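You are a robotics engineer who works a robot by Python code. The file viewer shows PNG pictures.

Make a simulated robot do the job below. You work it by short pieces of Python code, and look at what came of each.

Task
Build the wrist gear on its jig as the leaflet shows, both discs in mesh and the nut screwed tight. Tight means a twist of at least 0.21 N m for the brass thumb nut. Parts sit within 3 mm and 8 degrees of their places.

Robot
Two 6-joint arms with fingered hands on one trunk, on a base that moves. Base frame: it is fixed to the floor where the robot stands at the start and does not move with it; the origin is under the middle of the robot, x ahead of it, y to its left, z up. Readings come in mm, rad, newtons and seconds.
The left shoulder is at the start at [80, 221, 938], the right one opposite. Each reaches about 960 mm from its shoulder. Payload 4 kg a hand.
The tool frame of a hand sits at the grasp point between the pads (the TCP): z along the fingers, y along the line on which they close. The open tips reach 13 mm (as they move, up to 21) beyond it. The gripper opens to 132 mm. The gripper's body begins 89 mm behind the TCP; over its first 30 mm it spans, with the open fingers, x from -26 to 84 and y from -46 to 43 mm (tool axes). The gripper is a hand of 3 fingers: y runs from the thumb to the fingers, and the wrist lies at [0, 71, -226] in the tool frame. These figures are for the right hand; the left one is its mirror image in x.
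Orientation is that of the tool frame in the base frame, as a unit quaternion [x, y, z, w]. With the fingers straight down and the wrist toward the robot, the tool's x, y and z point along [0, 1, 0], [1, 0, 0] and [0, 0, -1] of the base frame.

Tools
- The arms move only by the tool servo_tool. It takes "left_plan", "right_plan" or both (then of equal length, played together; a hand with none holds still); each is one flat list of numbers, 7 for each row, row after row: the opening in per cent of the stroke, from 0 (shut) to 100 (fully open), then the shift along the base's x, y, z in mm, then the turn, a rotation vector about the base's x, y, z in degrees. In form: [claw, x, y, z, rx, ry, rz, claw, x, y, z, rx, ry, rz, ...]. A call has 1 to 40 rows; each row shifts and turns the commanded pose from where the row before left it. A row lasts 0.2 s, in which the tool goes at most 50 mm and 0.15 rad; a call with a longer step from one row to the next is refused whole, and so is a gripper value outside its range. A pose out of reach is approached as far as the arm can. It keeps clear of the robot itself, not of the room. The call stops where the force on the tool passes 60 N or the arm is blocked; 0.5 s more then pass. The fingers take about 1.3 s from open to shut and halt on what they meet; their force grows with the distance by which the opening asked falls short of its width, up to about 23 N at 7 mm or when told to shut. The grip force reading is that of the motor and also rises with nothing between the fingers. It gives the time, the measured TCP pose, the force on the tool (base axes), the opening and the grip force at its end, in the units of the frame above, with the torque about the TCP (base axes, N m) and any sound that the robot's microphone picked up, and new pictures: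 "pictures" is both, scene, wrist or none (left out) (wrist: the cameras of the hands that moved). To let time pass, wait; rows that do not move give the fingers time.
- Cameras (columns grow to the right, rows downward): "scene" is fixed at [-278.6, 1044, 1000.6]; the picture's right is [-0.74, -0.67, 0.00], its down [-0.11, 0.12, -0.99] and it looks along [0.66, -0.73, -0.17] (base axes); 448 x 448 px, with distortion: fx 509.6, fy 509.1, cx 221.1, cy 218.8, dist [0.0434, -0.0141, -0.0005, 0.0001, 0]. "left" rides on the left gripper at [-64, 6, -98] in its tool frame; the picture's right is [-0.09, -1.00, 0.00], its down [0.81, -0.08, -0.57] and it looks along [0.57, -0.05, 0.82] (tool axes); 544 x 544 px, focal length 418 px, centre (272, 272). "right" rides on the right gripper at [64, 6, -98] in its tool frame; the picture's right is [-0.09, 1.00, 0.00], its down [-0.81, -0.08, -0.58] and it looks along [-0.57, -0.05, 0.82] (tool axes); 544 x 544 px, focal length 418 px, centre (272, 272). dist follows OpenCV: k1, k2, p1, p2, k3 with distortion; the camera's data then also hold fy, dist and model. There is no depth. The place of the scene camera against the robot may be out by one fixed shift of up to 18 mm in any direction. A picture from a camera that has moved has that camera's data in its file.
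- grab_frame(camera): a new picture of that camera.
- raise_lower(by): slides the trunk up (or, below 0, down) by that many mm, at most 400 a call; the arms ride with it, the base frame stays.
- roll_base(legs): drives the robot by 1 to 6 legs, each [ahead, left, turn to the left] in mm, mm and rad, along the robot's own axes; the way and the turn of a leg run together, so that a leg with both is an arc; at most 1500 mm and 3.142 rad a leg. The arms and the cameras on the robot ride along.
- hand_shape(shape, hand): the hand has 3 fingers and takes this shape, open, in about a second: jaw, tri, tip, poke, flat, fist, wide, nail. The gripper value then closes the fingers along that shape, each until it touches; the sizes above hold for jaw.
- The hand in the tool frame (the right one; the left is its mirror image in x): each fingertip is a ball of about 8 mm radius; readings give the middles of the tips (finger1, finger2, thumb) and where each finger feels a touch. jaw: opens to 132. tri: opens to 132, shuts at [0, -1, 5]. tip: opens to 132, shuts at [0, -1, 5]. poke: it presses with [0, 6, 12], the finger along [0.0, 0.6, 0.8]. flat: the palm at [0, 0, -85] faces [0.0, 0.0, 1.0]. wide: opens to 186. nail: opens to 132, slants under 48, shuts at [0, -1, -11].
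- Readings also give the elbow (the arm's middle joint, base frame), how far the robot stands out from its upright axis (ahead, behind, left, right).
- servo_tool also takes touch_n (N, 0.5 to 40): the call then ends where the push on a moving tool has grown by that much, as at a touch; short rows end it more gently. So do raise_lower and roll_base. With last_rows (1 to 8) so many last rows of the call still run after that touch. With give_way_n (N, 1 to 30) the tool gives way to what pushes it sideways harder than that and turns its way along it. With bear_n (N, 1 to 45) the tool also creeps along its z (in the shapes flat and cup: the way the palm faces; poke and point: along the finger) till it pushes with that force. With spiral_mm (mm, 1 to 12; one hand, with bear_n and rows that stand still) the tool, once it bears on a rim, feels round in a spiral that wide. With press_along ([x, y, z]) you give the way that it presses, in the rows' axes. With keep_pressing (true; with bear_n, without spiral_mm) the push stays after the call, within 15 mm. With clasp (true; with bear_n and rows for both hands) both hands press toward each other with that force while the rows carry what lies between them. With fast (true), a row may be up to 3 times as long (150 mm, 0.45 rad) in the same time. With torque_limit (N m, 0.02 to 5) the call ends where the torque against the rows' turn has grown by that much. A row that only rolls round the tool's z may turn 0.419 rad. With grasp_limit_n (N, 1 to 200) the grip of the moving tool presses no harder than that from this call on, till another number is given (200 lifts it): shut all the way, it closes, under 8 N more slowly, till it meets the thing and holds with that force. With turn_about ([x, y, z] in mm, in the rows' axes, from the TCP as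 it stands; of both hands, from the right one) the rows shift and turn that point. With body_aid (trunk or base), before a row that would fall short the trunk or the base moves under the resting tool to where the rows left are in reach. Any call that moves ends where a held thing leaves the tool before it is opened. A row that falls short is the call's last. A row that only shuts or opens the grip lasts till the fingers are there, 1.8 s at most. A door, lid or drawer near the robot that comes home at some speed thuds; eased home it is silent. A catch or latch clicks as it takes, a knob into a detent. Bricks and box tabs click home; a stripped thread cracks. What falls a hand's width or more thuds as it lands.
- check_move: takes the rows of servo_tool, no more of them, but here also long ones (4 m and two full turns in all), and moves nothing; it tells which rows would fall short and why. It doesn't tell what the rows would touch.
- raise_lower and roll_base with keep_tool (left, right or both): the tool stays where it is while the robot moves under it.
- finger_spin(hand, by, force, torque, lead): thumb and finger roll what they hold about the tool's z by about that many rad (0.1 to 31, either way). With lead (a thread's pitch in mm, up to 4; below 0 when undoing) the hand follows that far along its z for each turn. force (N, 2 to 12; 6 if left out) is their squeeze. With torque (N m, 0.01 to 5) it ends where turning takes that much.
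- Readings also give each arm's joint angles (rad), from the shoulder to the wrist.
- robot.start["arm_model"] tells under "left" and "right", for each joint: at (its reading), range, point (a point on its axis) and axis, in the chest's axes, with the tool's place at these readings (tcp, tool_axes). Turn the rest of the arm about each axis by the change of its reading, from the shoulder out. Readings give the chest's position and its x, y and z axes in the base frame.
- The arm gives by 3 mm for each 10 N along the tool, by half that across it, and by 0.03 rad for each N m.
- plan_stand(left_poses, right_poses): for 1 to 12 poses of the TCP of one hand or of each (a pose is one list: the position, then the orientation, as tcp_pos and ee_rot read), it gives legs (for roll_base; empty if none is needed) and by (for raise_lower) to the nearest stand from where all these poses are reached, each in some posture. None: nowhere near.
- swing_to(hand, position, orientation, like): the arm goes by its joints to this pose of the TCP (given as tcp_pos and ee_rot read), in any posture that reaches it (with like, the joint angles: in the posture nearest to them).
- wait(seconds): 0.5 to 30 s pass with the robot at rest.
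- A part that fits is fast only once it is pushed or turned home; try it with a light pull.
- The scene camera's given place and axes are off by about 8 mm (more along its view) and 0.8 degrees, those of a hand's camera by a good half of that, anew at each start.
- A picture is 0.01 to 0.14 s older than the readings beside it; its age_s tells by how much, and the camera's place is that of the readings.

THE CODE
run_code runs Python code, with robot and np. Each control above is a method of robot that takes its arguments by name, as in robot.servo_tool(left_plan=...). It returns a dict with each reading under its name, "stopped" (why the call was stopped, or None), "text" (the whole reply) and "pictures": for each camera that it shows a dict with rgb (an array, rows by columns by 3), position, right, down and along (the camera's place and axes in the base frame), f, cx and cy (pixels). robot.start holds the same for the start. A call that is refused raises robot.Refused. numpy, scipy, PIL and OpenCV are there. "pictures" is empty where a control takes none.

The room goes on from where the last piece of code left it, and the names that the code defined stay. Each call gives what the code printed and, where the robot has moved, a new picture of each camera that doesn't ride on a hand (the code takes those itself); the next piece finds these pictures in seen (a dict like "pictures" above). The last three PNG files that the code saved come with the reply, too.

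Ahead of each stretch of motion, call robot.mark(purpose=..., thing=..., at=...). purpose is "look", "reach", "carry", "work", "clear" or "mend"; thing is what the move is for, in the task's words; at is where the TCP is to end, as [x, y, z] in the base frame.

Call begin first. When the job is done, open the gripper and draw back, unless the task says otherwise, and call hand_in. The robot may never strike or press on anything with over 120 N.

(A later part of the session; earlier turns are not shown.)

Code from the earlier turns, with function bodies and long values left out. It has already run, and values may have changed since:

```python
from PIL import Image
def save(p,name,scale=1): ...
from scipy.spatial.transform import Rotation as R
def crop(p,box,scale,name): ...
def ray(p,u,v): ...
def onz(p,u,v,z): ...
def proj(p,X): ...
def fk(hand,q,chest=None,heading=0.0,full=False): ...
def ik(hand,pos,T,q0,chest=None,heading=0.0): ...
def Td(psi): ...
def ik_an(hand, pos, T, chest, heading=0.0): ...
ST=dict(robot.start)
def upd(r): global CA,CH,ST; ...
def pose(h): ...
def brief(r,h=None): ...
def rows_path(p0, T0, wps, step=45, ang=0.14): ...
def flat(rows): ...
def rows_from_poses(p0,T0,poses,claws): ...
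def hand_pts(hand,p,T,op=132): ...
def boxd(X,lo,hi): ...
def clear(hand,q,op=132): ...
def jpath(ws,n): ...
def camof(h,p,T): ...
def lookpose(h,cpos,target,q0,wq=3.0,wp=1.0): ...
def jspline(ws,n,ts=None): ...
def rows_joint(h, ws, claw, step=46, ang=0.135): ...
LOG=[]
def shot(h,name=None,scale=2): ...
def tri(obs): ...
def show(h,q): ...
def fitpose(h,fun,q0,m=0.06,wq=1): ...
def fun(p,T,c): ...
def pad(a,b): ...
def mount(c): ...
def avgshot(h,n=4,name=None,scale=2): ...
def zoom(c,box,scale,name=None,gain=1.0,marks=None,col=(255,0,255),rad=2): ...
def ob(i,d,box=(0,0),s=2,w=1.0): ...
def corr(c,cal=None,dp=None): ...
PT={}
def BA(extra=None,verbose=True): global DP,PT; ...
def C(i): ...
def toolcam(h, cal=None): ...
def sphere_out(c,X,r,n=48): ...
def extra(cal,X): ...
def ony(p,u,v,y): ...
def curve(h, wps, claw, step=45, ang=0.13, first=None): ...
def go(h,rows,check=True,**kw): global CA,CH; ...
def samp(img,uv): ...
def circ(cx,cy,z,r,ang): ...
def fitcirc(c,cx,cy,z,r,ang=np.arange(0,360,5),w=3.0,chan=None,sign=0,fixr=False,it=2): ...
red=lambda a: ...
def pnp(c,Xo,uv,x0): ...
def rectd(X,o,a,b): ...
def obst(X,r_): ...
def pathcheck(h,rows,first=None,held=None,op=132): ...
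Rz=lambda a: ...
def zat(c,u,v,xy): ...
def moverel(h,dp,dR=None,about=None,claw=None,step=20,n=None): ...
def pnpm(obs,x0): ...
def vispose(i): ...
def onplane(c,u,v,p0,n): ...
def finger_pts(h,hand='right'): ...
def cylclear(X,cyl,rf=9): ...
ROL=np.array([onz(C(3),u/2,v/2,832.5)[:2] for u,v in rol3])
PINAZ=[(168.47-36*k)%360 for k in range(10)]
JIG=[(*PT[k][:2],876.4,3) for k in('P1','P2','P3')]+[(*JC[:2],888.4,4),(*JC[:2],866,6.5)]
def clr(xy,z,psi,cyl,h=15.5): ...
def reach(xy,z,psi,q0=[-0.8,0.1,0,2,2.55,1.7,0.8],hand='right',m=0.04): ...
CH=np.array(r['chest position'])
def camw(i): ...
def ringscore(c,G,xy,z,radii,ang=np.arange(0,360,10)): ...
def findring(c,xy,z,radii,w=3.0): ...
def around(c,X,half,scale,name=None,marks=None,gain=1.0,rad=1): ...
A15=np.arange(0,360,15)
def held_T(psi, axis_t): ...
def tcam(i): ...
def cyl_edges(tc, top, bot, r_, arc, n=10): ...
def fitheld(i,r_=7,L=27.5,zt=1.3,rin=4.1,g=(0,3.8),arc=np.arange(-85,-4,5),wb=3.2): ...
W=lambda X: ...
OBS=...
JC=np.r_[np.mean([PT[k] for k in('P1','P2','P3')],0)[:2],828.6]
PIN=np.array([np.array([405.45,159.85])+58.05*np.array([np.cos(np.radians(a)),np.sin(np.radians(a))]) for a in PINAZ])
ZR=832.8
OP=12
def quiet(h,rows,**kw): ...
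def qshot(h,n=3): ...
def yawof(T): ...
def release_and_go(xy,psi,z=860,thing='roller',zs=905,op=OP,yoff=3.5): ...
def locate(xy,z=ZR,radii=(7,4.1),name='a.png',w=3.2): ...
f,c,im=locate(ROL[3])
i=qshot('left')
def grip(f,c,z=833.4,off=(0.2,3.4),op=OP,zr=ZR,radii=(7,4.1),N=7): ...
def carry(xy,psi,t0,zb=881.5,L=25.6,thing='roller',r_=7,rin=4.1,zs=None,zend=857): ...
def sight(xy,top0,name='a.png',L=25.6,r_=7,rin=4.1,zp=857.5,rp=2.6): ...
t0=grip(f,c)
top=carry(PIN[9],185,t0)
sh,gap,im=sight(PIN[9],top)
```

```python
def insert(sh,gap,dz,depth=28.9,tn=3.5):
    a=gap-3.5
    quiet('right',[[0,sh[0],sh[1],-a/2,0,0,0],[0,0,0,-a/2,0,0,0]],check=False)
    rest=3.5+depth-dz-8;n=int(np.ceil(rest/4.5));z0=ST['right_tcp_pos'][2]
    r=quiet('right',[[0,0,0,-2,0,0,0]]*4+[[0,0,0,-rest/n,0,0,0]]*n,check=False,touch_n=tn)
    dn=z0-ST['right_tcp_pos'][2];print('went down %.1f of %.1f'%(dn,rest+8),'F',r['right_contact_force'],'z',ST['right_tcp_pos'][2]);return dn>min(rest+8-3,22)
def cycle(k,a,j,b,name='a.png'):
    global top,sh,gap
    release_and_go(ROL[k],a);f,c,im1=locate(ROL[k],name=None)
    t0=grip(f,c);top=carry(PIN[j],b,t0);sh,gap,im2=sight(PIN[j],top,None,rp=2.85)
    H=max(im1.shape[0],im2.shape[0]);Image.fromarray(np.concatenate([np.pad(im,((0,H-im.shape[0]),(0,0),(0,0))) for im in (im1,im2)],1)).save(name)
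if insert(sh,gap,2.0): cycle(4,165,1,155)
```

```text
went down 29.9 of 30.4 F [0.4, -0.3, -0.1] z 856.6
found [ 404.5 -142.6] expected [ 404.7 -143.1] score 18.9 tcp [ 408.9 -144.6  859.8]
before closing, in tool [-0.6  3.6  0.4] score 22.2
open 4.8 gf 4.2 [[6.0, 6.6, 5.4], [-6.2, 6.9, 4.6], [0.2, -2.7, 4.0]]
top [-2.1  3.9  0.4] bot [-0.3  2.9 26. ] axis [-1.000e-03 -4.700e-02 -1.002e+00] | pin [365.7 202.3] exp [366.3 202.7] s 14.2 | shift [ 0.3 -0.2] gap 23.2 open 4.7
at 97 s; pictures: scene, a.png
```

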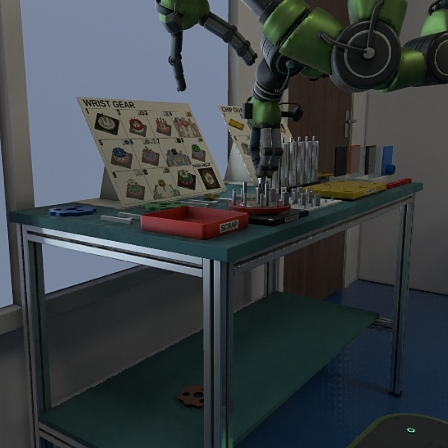

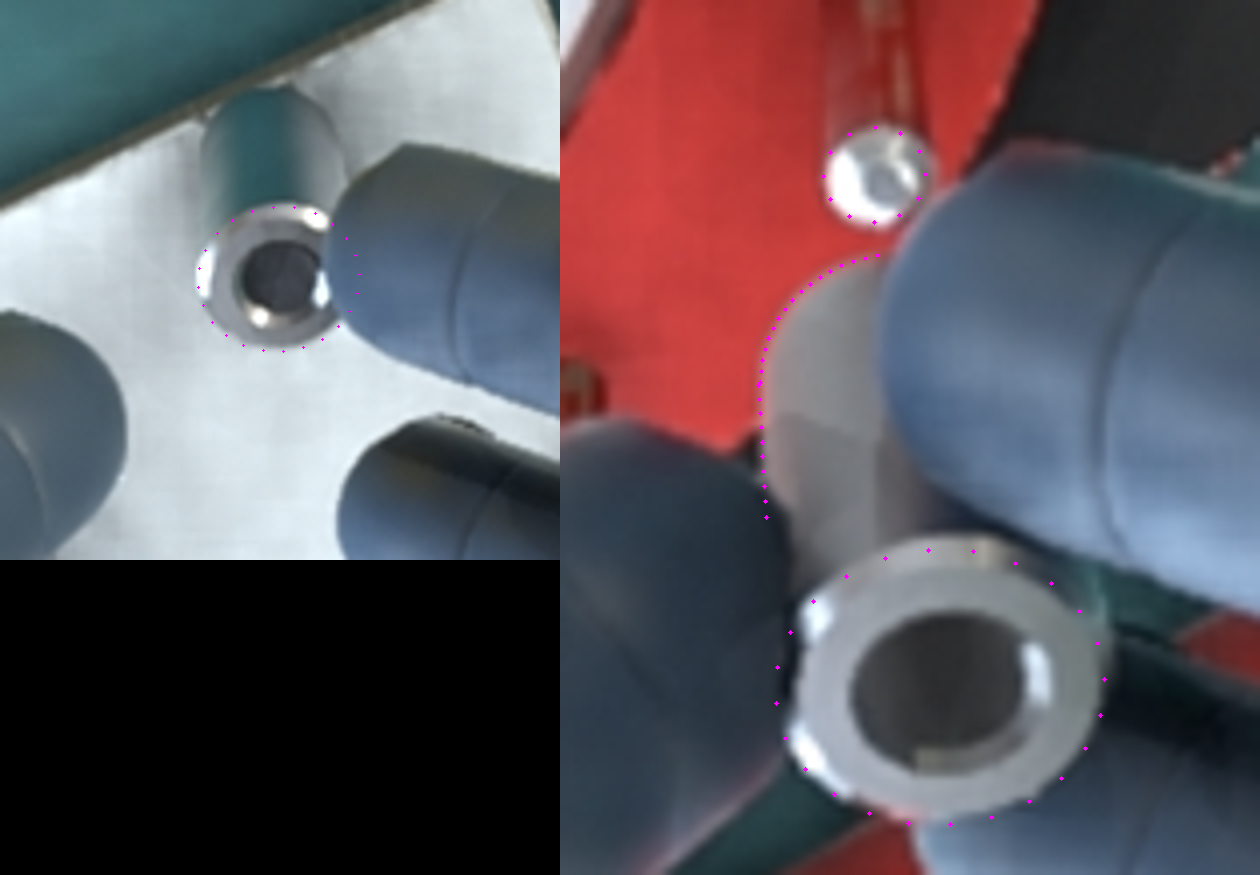

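```python
if insert(sh,gap,2.5): cycle(6,160,5,178)
```

```text
went down 29.8 of 29.9 F [0.2, -0.5, 0.0] z 857.6
found [375.4 -30. ] expected [375.3 -30.2] score 19.6 tcp [378.4 -32.3 857.9]
before closing, in tool [-0.8  3.4  2.1] score 23.0
  recentred [-1. -0.]
open 3.2 gf 5.0 [[7.0, 8.9, 4.9], [-4.6, 4.7, 5.1], [0.9, -3.0, 3.4]]
top [0.3 4.9 2.1] bot [ 0.7  3.4 27.7] axis [ 0.031 -0.026 -1.001] | pin [463.  147.4] exp [462.3 148.2] s 15.1 | shift [0.1 0.4] gap 22.6 open 3.2
at 110 s; pictures: scene, a.png
```

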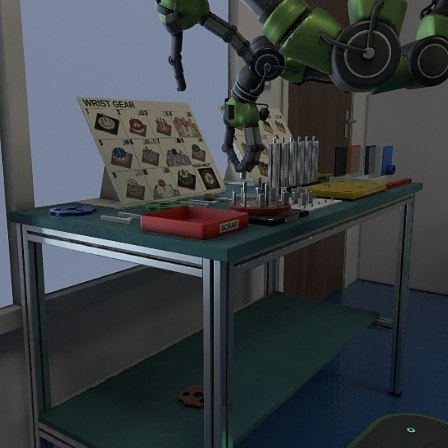

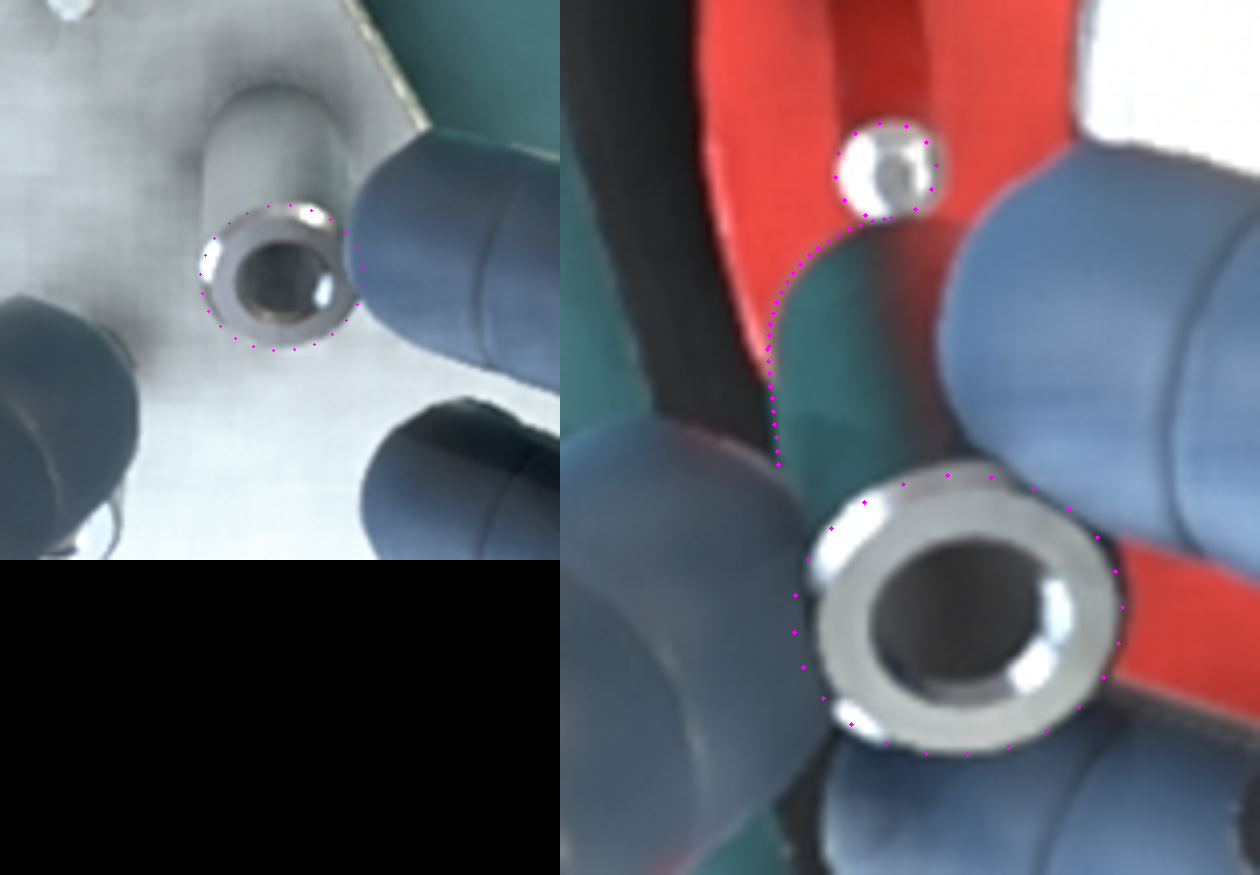

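```python
grip.__defaults__=(832.4,(0.2,3.4),OP,ZR,(7,4.1),7)
if insert(sh,gap,3): cycle(5,165,3,170)
```

```text
went down 28.5 of 29.4 F [-0.2, 0.5, 0.0] z 860.8
found [414.8 -58.4] expected [414.1 -59.7] score 19.7 tcp [416.5 -62.9 859.7]
before closing, in tool [ 0.8  4.1 -0.6] score 21.6
open 2.5 gf 5.1 [[7.0, 6.9, 5.9], [-5.7, 5.9, 5.2], [1.2, -3.0, 3.8]]
top [-1.1  3.7 -0.6] bot [ 0.2  3.2 25. ] axis [ 0.021 -0.014 -1.001] | pin [434.6 210.7] exp [434.1 210.4] s 15.1 | shift [-0.5 -0.5] gap 24.4 open 3.6
at 122 s; pictures: scene, a.png
```

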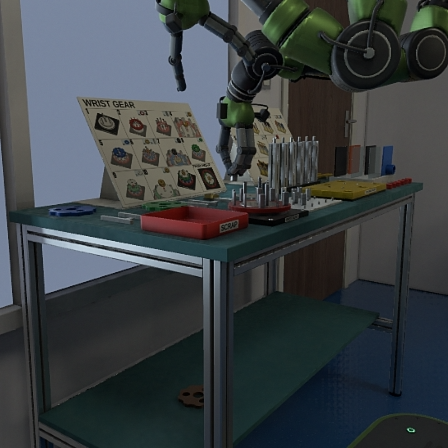

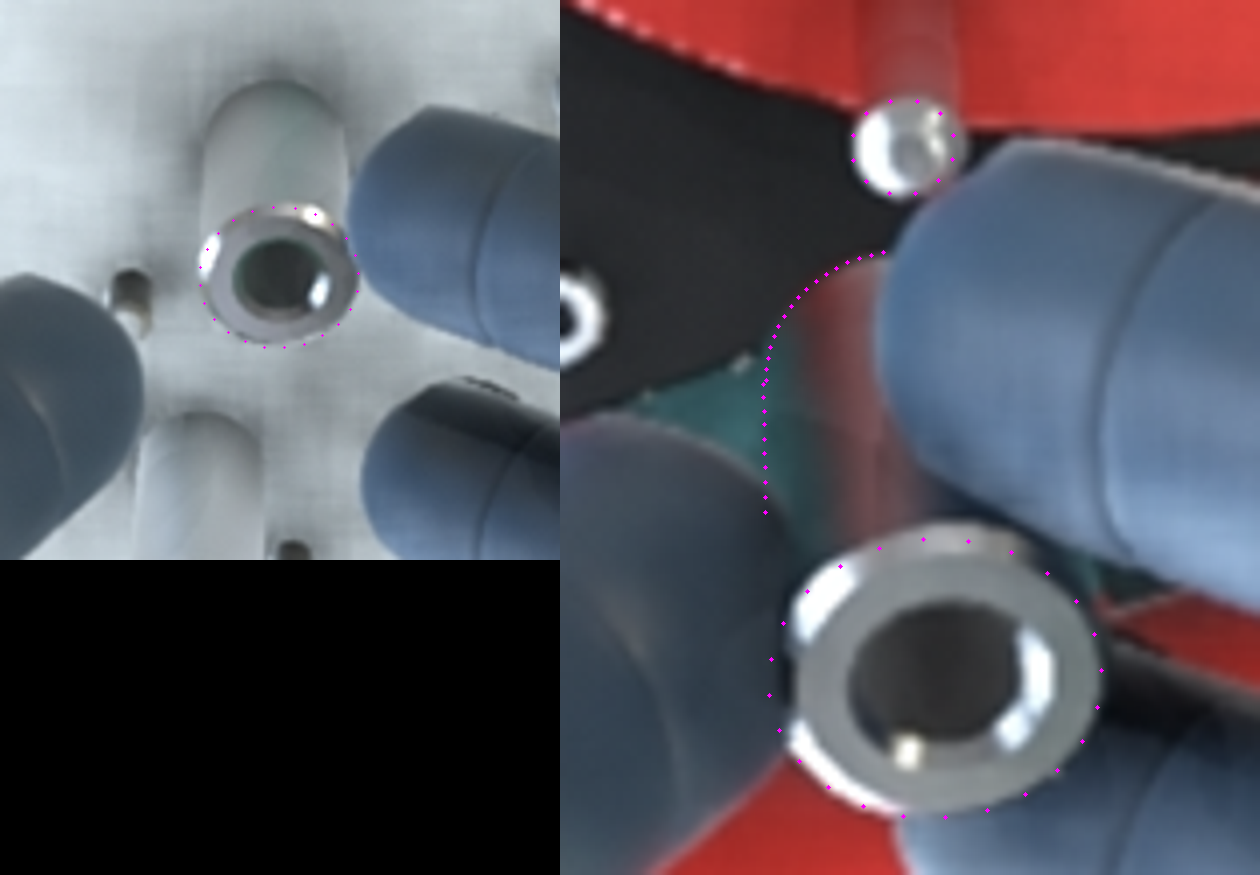

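```python
if insert(sh,gap,4.5): cycle(2,158,2,142)
```

```text
went down 27.5 of 27.9 F [-0.4, 0.3, 0.4] z 858.6
found [475.9 -79.5] expected [476.4 -80. ] score 21.9 tcp [479.  -81.1 860. ]
before closing, in tool [-0.6  3.6 -0.2] score 27.2
open 4.5 gf 4.7 [[7.0, 8.3, 5.6], [-5.4, 5.8, 5.2], [0.2, -2.8, 3.6]]
Traceback (most recent call last):
  File "code67", line 11, in cycle
    t0=grip(f,c);top=carry(PIN[j],b,t0);sh,gap,im2=sight(PIN[j],top,None,rp=2.85)
                     ~~~~~^^^^^^^^^^^^^
  File "code66", line 17, in carry
    r=quiet('right',curve('right',wps,0,step=30));return top
  File "code65", line 6, in quiet
    with contextlib.redirect_stdout(io.StringIO()): r=go(h,rows,**kw)
                                                      ~~^^^^^^^^^^^^^
  File "code27", line 18, in go
    if not c.startswith('every'): print(c); raise RuntimeError('not in reach')
                                            ^^^^^^^^^^^^^^^^^^^^^^^^^^^^^^^^^^
RuntimeError: not in reach
at 131 s; pictures: scene
```

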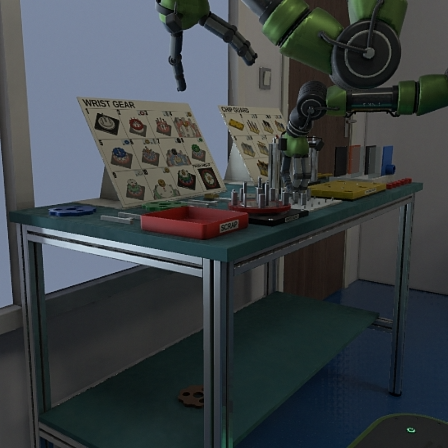

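```python
p0,T0=pose('right')
for j,b in [(2,142),(2,203),(4,100),(0,135),(6,108),(8,150)]:
    rows=curve('right',[(p0+[0,0,40],T0),(np.r_[PIN[j],915]-3.5*Td(b)[:,1],Td(b))],0)
    print(j,b,robot.check_move(right_plan=flat(rows))['text'].split('\n')[0])
cyl=JIG+[(*PIN[m],856.2,7) for m in range(10) if m!=2]
print([(b,[round(clr(PIN[2],855+dz,b,cyl,15.8),1) for dz in (4,8,10)]) for b in (170,180,190,200,205)])
```

```text
2 142 right hand would fall short: row 8 (row 8: the arm would meet the other arm; short by 11.0 mm and 0.017 rad; the last pose is in reach with the trunk moved by -50.0 mm; with body_aid the robot looks for a place from which the rows are in reach)
2 203 every row is in reach
4 100 every row is in reach
0 135 every row is in reach
6 108 every row is in reach
8 150 every row is in reach
[(170, [np.float64(-2.5), np.float64(0.2), np.float64(1.6)]), (180, [np.float64(-2.4), np.float64(0.5), np.float64(2.0)]), (190, [np.float64(-1.3), np.float64(1.8), np.float64(3.3)]), (200, [np.float64(1.4), np.float64(4.1), np.float64(5.5)]), (205, [np.float64(2.6), np.float64(5.3), np.float64(6.7)])]
at 131 s; pictures: scene
```

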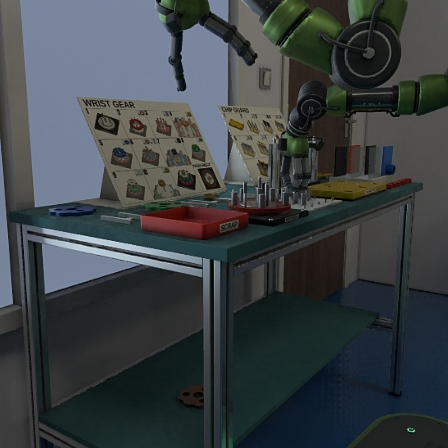

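```python
def quiet(h,rows,**kw):
    import io,contextlib
    b=io.StringIO()
    try:
        with contextlib.redirect_stdout(b): r=go(h,rows,**kw)
    except RuntimeError: print(b.getvalue());raise
    if r['stopped'] or 'heard' in r['text']: print('  !!',r['stopped'],[l for l in r['text'].split('\n') if 'heard' in l],ST[h+'_tcp_pos'],ST[h+'_contact_force'])
    return r
top=carry(PIN[2],202,np.array([-0.6,3.6,-0.2]));sh,gap,im2=sight(PIN[2],top,'a.png',rp=2.85)
```

```text
top [-0.2  3.6 -0.2] bot [ 2.5  3.7 25.4] axis [ 0.004 -0.132 -0.997] | pin [397.4 216.8] exp [398.9 217.5] s 13.5 | shift [-1.3  1.7] gap 25.2 open 2.6
at 135 s; pictures: scene, a.png
```

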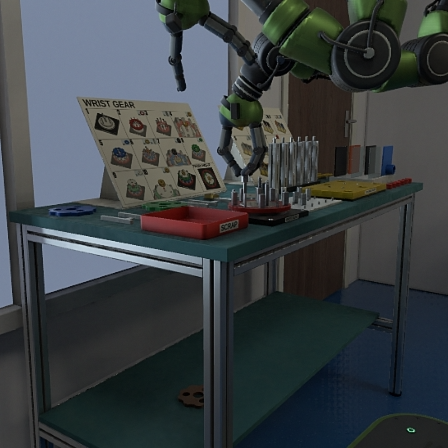

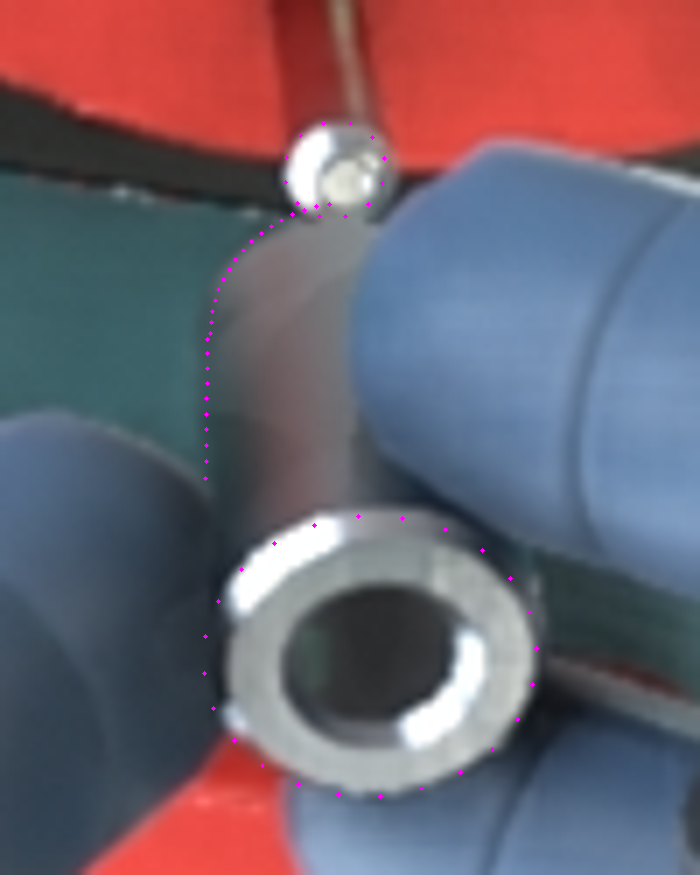

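```python
def insert(sh,gap,dz,depth=28.9,tn=3.5,rv=(0,0,0),arm=26):
    a=gap-3.5;rv=np.array(rv,float);dR=R.from_rotvec(np.radians(rv)).as_matrix();d=np.r_[sh,0]+(dR@[0,0,arm]-[0,0,arm])
    quiet('right',[[0,d[0],d[1],-a/2+d[2],*rv],[0,0,0,-a/2,0,0,0]],check=False)
    rest=3.5+depth-dz-8;n=int(np.ceil(rest/4.5));z0=ST['right_tcp_pos'][2]
    r=quiet('right',[[0,0,0,-2,0,0,0]]*4+[[0,0,0,-rest/n,0,0,0]]*n,check=False,touch_n=tn)
    dn=z0-ST['right_tcp_pos'][2];print('went down %.1f of %.1f'%(dn,rest+8),'F',r['right_contact_force'],'z',ST['right_tcp_pos'][2]);return dn>min(rest+8-3,22)
if insert([-0.9,1.2],gap,8,rv=(4,0,0)): cycle(1,120,4,100)
```

```text
went down 26.0 of 24.4 F [-0.6, 0.8, 0.7] z 859.2
found [ 451.7 -106.6] expected [ 450.3 -107.6] score 25.9 tcp [ 452.7 -110.1  861. ]
before closing, in tool [-0.3  3.8  0.9] score 27.0
open 3.8 gf 4.3 [[6.6, 7.3, 5.1], [-6.1, 7.0, 4.9], [1.1, -2.6, 4.7]]
top [-1.8  4.2  0.9] bot [ 0.7  6.3 26.5] axis [-0.086  0.087 -1.001] | pin [459.1 184.3] exp [458.3 183.9] s 11.3 | shift [ 2.8 -2.1] gap 22.7 open 3.4
at 148 s; pictures: scene, a.png
```

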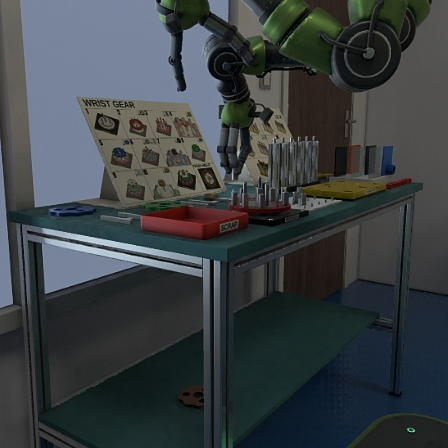

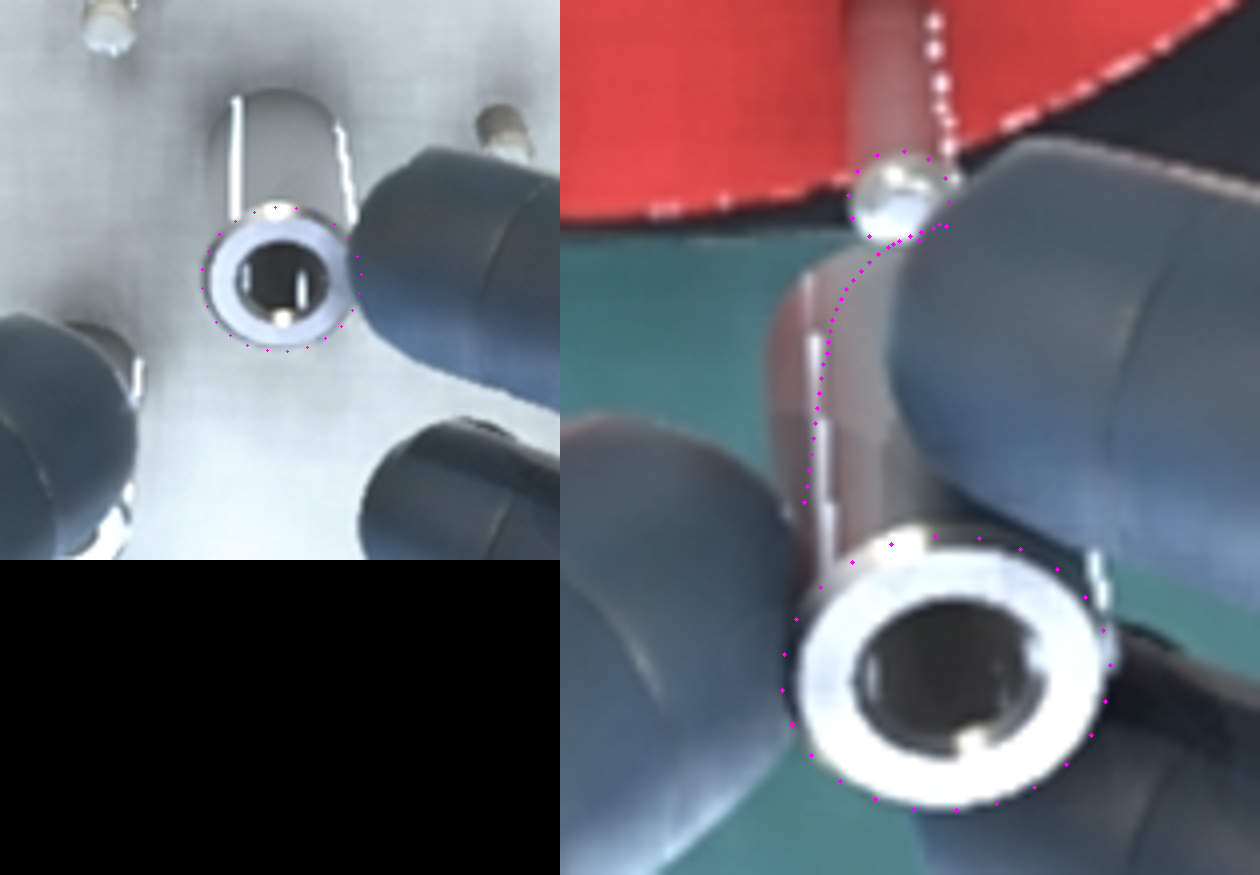

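```python
def fitheld(i,r_=7,L=27.5,zt=1.3,rin=4.1,g=(0,3.8),arc=np.arange(-85,-4,5),wb=(2.1,1.5),b0=(0.4,3.3)):
    tc=tcam(i);xy,s=findring(tc,g,zt,(r_,rin),w=2.4);top=np.r_[xy,zt];G=tc['rgb'].astype(np.float32)
    def sc(b):
        P_,N=cyl_edges(tc,top,np.r_[b,zt+L],r_,arc);d=samp(G,np.stack([proj(tc,P_-0.3*N),proj(tc,P_+0.3*N)],1))
        return np.sqrt(np.minimum(np.abs(d[:,0]-d[:,1]).sum(-1),60)).mean()
    best=np.array(b0,float)
    for ww,st in ((wb,0.3),((0.3,0.3),0.1)):
        cand=[best+[a,b] for a in np.arange(-ww[0],ww[0]+1e-6,st) for b in np.arange(-ww[1],ww[1]+1e-6,st)];best=cand[int(np.argmax([sc(q) for q in cand]))]
    bot=np.r_[best,zt+L]
    return top,bot,np.r_[proj(tc,circ(*top,r_,A15)),proj(tc,cyl_edges(tc,top,bot,r_,arc)[0])]
sh,gap,im2=sight(PIN[4],top,'a.png',rp=2.85)
```

```text
top [-1.8  4.2  0.9] bot [ 0.4  3.3 26.5] axis [-0.056 -0.029 -1.003] | pin [459.1 184.3] exp [458.3 183.9] s 11.1 | shift [2.1 0.9] gap 22.7 open 3.4
at 148 s; pictures: a.png
```

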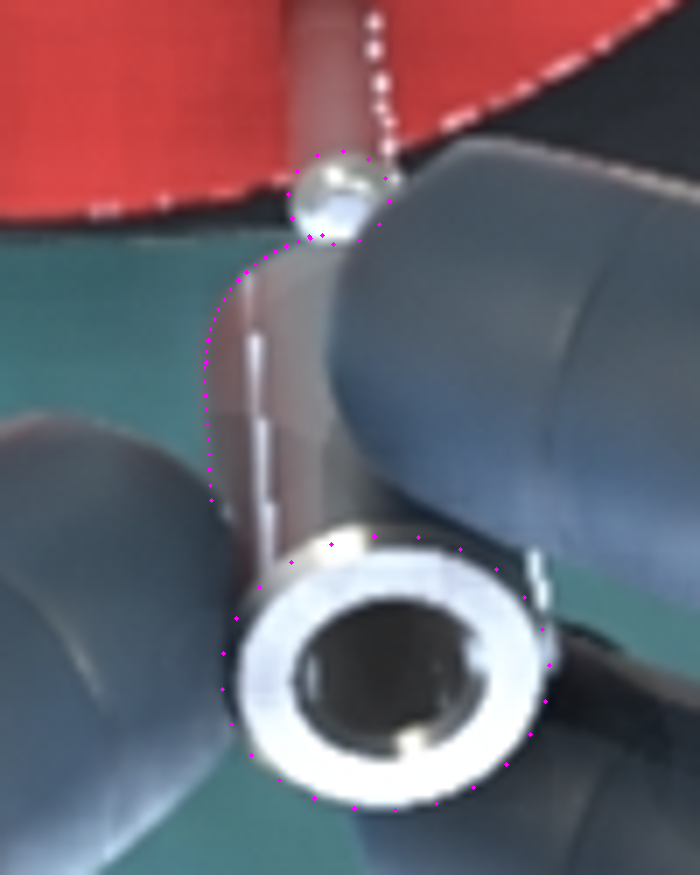

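```python
if insert(sh,gap,12.5): cycle(0,150,8,150)
```

```text
went down 19.1 of 19.9 F [-0.4, -0.6, -0.4] z 868.5
found [ 482.7 -115.3] expected [ 482.1 -115.8] score 24.6 tcp [ 484.3 -118.8  861.6]
before closing, in tool [ 0.4  3.4 -2.8] score 27.3
open 2.6 gf 5.1 [[6.0, 6.7, 5.1], [-6.2, 6.7, 6.1], [0.5, -2.8, 3.6]]
top [-0.9  4.5 -2.8] bot [ 0.5  4.  22.8] axis [-0.028 -0.013 -1.001] | pin [379.3 108.9] exp [376.8 109.3] s 13.0 | shift [ 3.4 -2.8] gap 25.5 open 2.3
at 160 s; pictures: scene, a.png
```

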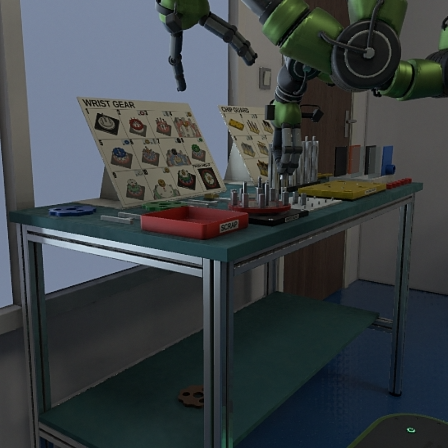

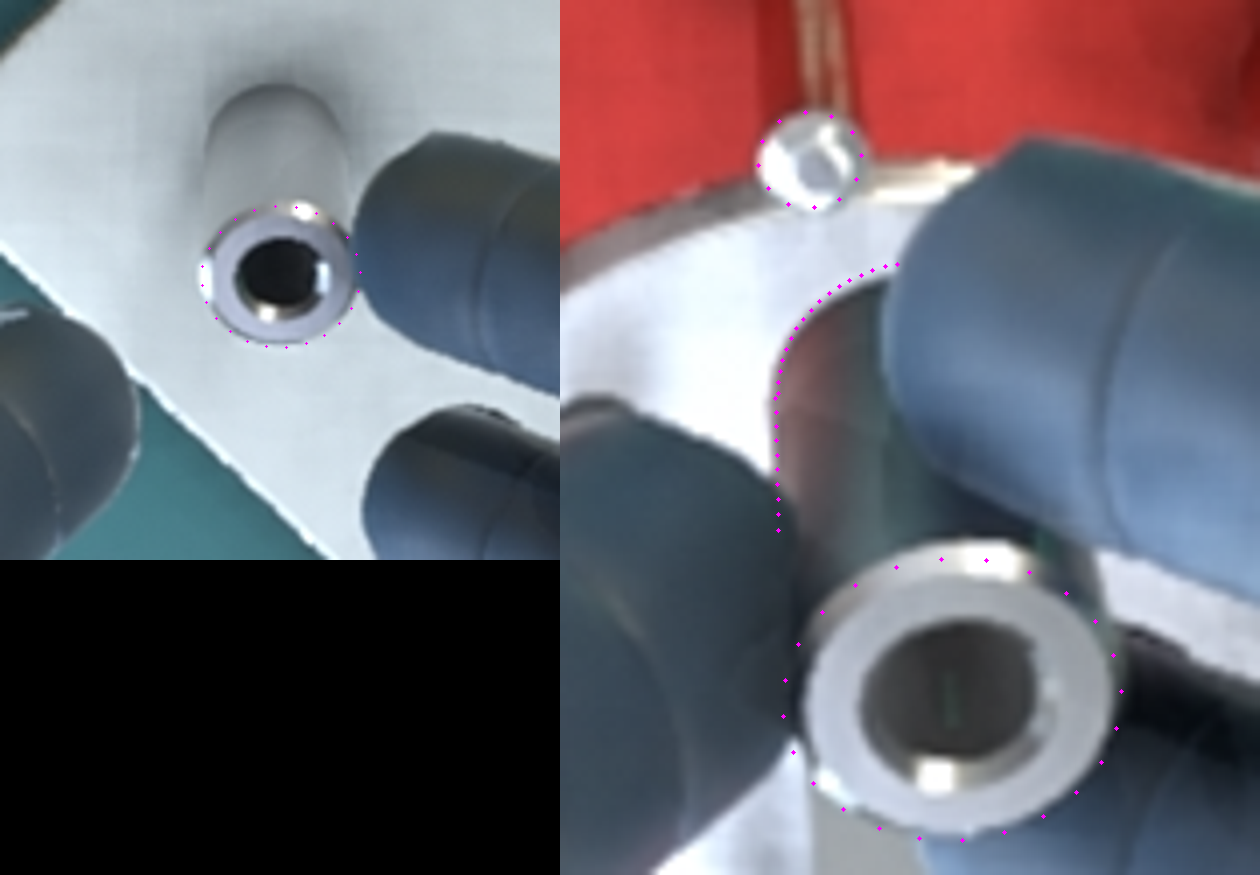

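```python
c=camw(-1)
mk=proj(c,[np.r_[PIN[k],858] for k in range(10)]+[PT[k] for k in ('P1','P2','P3','sA','sB','sC','sD')])
zoom(c,(0,0,544,544),2,'a.png',marks=mk,rad=3)
i=qshot('left');cl=camw(i);zoom(cl,(220,0,420,180),5,'b.png',marks=proj(cl,[np.r_[PIN[k],858] for k in range(10)]+[PT[k] for k in ('P1','P2','P3','sA','sB','sC','sD')]),rad=3);
```

```text
at 160 s; pictures: a.png, b.png
```

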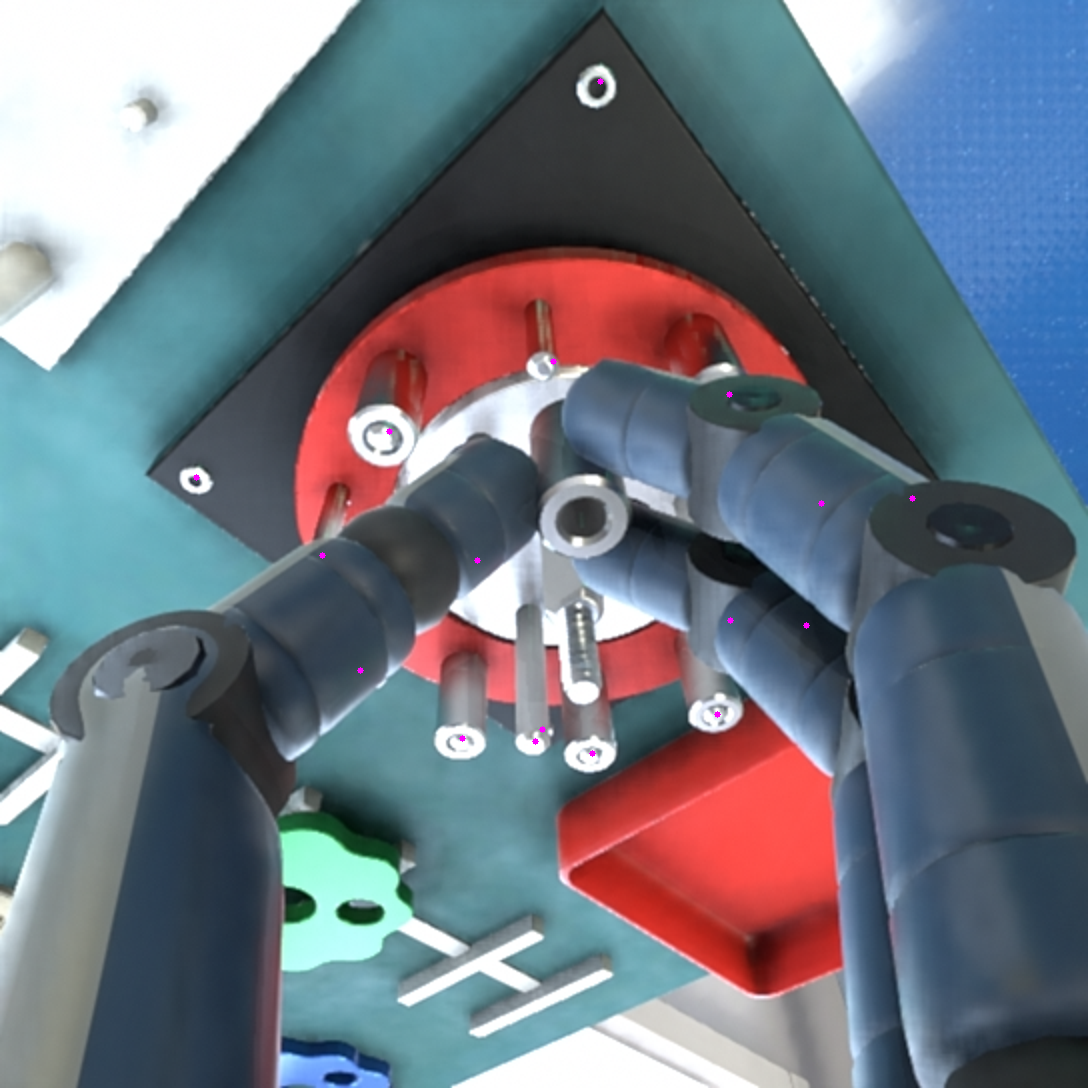

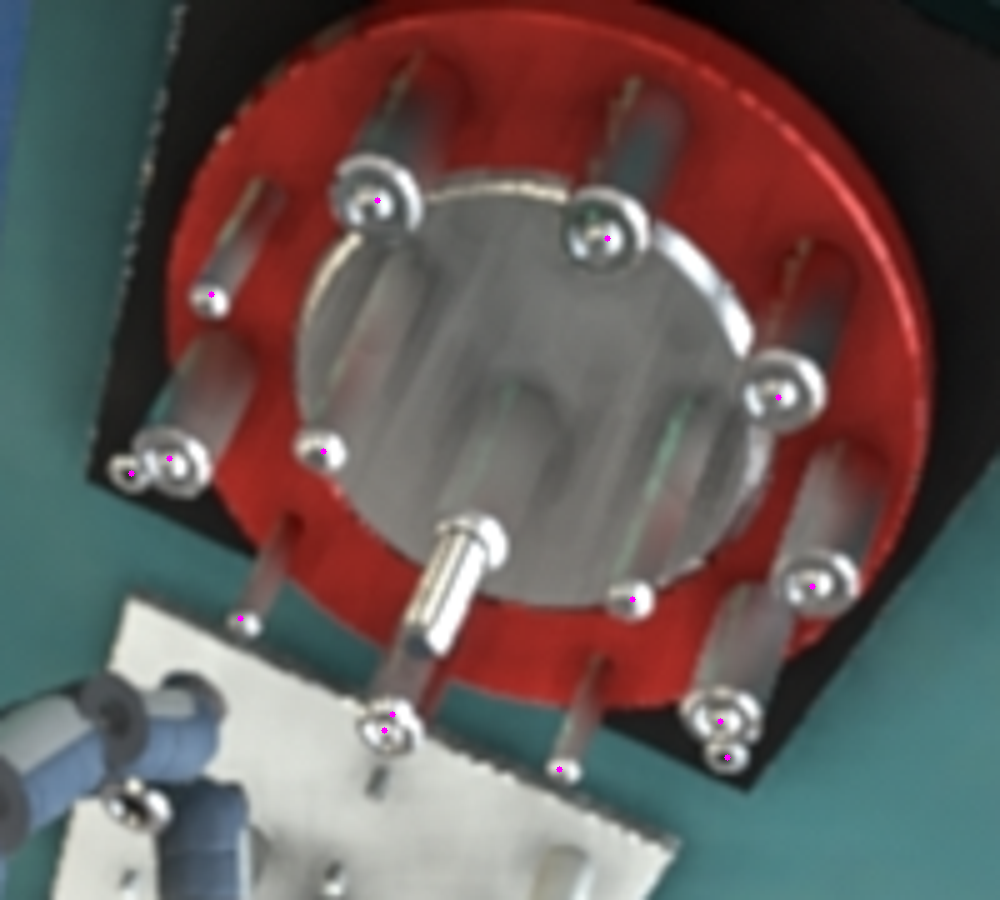

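```python
PIN0=PIN.copy();PIN=np.array([np.array([405.45,159.85])+58.05*np.array([np.cos(np.radians(a+0.9)),np.sin(np.radians(a+0.9))]) for a in PINAZ])
print([(b,reach(ROL[8],862,b,m=0.02),round(clr(ROL[8],832.5,b,[(*ROL[7],832.8,7)],16),1)) for b in (105,110,115,120)])
if insert([3.0,-3.4],gap,13.5): cycle(8,113,6,108)
```

```text
[(105, np.True_, np.float64(9.5)), (110, np.True_, np.float64(7.9)), (115, np.True_, np.float64(6.2)), (120, np.True_, np.float64(4.3))]
went down 19.0 of 18.9 F [-1.8, -1.2, 0.2] z 863.9
found [407.8 -16.6] expected [405.7 -16.8] score 21.6 tcp [408.5 -21.1 860. ]
before closing, in tool [ 0.5  3.3 -0.7] score 27.4
open 3.8 gf 5.3 [[7.3, 7.9, 4.8], [-5.4, 6.5, 5.9], [0.2, -2.7, 4.4]]
top [ 0.2  4.3 -0.7] bot [ 1.   3.4 24.9] axis [-0.022 -0.013 -1.001] | pin [446.3 117.1] exp [445.3 117.7] s 13.6 | shift [ 3.  -1.6] gap 25.0 open 2.7
at 171 s; pictures: scene, a.png
```

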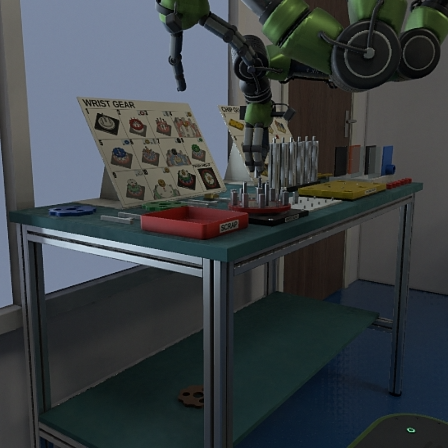

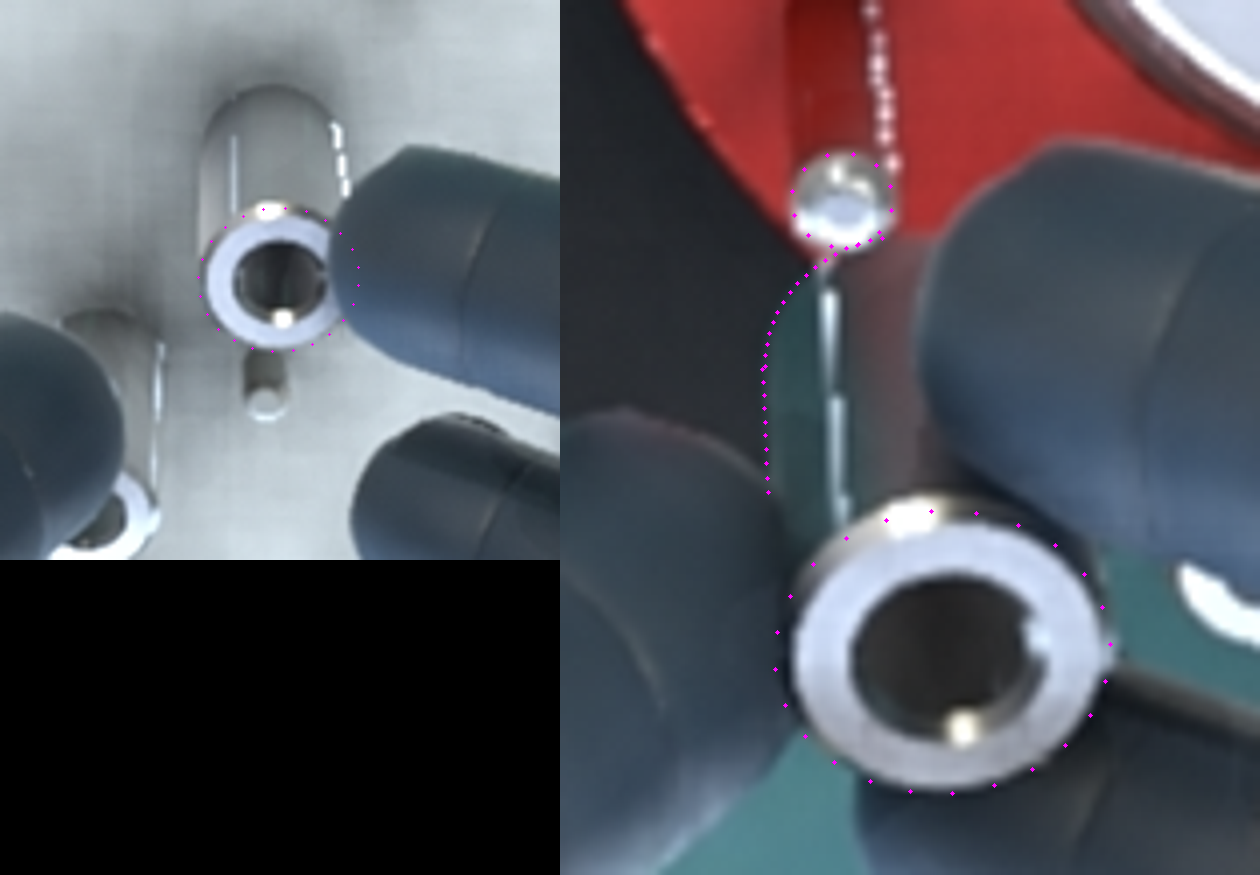

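```python
if insert(sh,gap,13.5): cycle(7,145,0,135)
```

```text
went down 18.5 of 18.9 F [-2.0, -0.9, 0.5] z 867.7
found [435.2 -24.7] expected [434.4 -25.9] score 23.1 tcp [436.1 -29.2 860.4]
before closing, in tool [ 1.   4.5 -0.7] score 28.1
  recentred [0.8 1.1]
open 0.9 gf 5.5 [[7.2, 8.0, 6.2], [-6.6, 5.9, 5.5], [1.1, -2.8, 5.1]]
top [-0.8  5.6 -0.7] bot [ 0.9  3.4 24.9] axis [-0.009 -0.072 -1.003] | pin [349.1 170.2] exp [348.4 170.6] s 13.7 | shift [1.7 1.7] gap 23.7 open 1.6
at 182 s; pictures: scene, a.png
```

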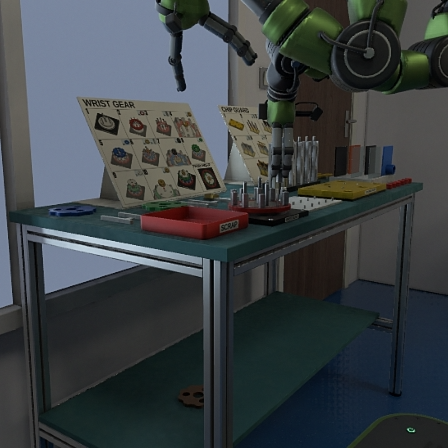

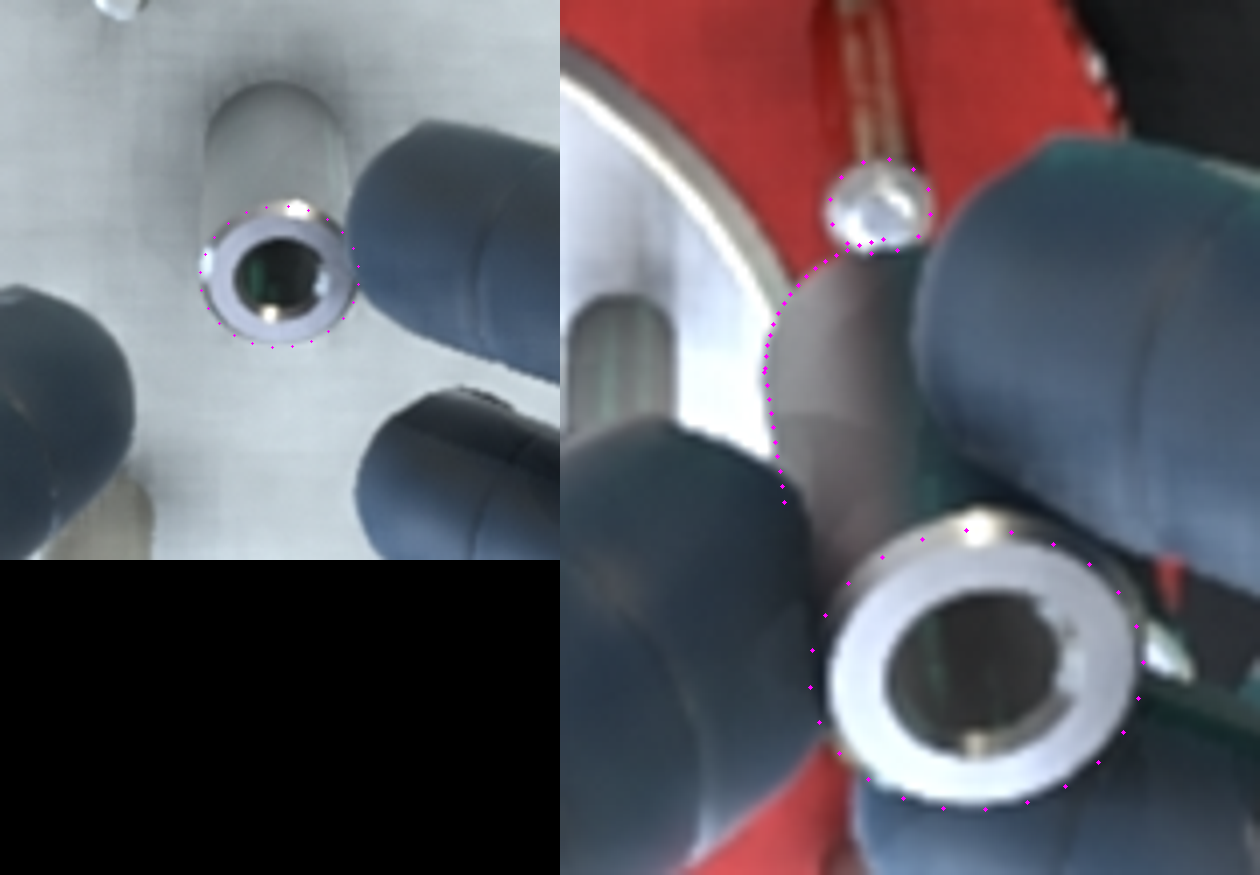

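```python
ok=insert(sh,gap,7,rv=(2.5,0,0))
a=zoom(LOG[27],(310,285,390,365),7);b=zoom(LOG[9],(270,355,350,435),7);c_=zoom(LOG[5],(300,360,380,440),7)
Image.fromarray(np.concatenate([a,b],1)).save('a.png');Image.fromarray(c_).save('b.png')
```

```text
went down 25.5 of 25.4 F [0.9, 0.6, 0.2] z 861.0
at 186 s; pictures: scene, a.png, b.png
```

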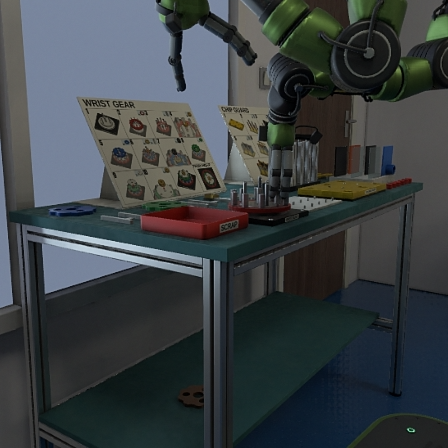

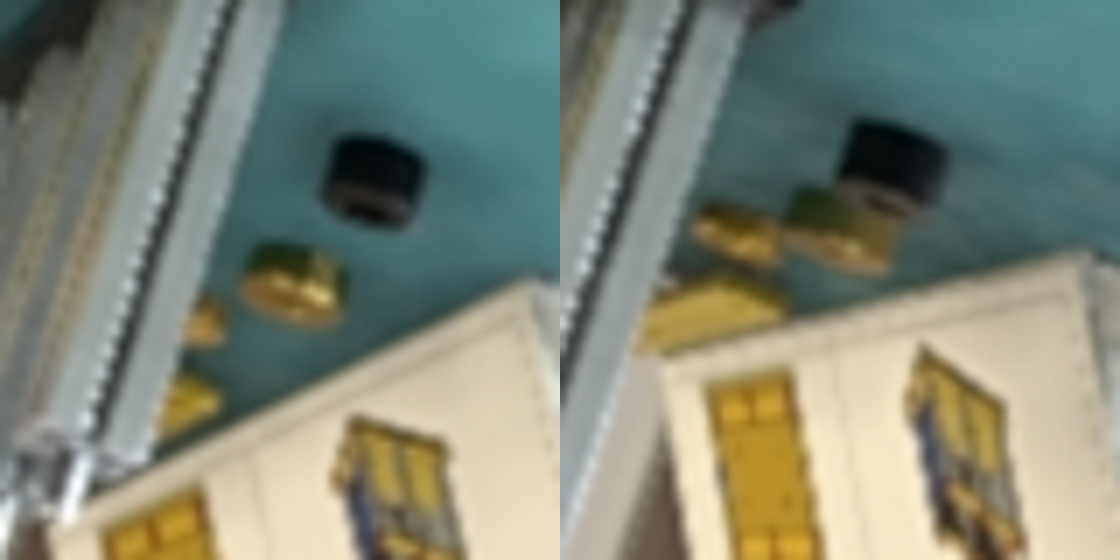

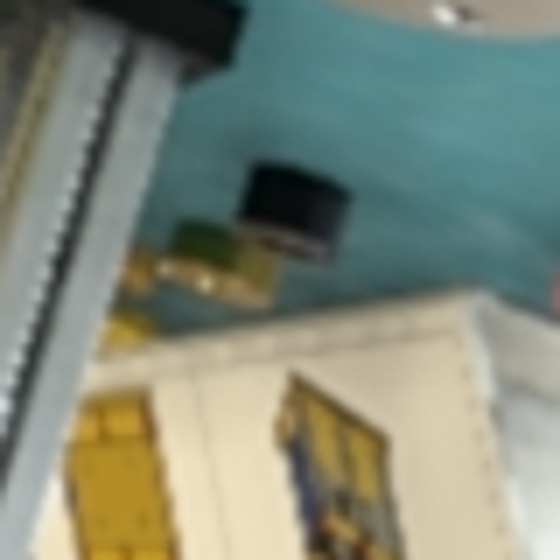

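```python
c27,c9=C(27),camw(9)
print('black',tri([(c27,310+369/7,285+205/7),(c9,270+(886-560)/7,355+200/7)]))
print('nut',tri([(c27,310+291/7,285+300/7),(c9,270+(836-560)/7,355+252/7)]))
for z in (807,809,811): print('orange',onz(c9,270+(737-560)/7,355+242/7,z).round(),onz(c27,310+218/7,285+340/7,z).round())
print('yellow',onz(c9,270+(790-560)/7,355+308/7,810).round(), 'rack far',onz(c27,581/2,630/2,812).round())
for dz in (0,-100,-160,-200):
    ch=CH+[0,0,dz]
    for n,p in [('or',(715,-400,810)),('bl',(703,-249,815)),('nut',(729,-338,812))]:
        print(dz,n,''.join('#' if ik_an('right',p,Td(psi),ch) else '.' for psi in range(0,360,15)))
```

```text
black (array([ 703.79821749, -259.17162233,  816.87915037]), [0.8, 0.8])
nut (array([ 732.00984619, -351.32729248,  813.35372875]), [0.9, 0.9])
orange [ 731. -424.  807.] [ 743. -423.  807.]
orange [ 727. -415.  809.] [ 741. -418.  809.]
orange [ 724. -405.  811.] [ 739. -413.  811.]
yellow [ 770. -467.  810.] rack far [ 621. -445.  812.]
0 or ........................
0 bl .........###.##.........
0 nut ........................
-100 or .......####.####........
-100 bl ......######.######.....
-100 nut .......####.####........
-160 or .....######.#####.......
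-160 bl ....########.########...
-160 nut ......#####.######......
-200 or .....######.######......
-200 bl ...#########.#########..
-200 nut .....######.#######.....
at 186 s; pictures: none, as the robot has not moved
```

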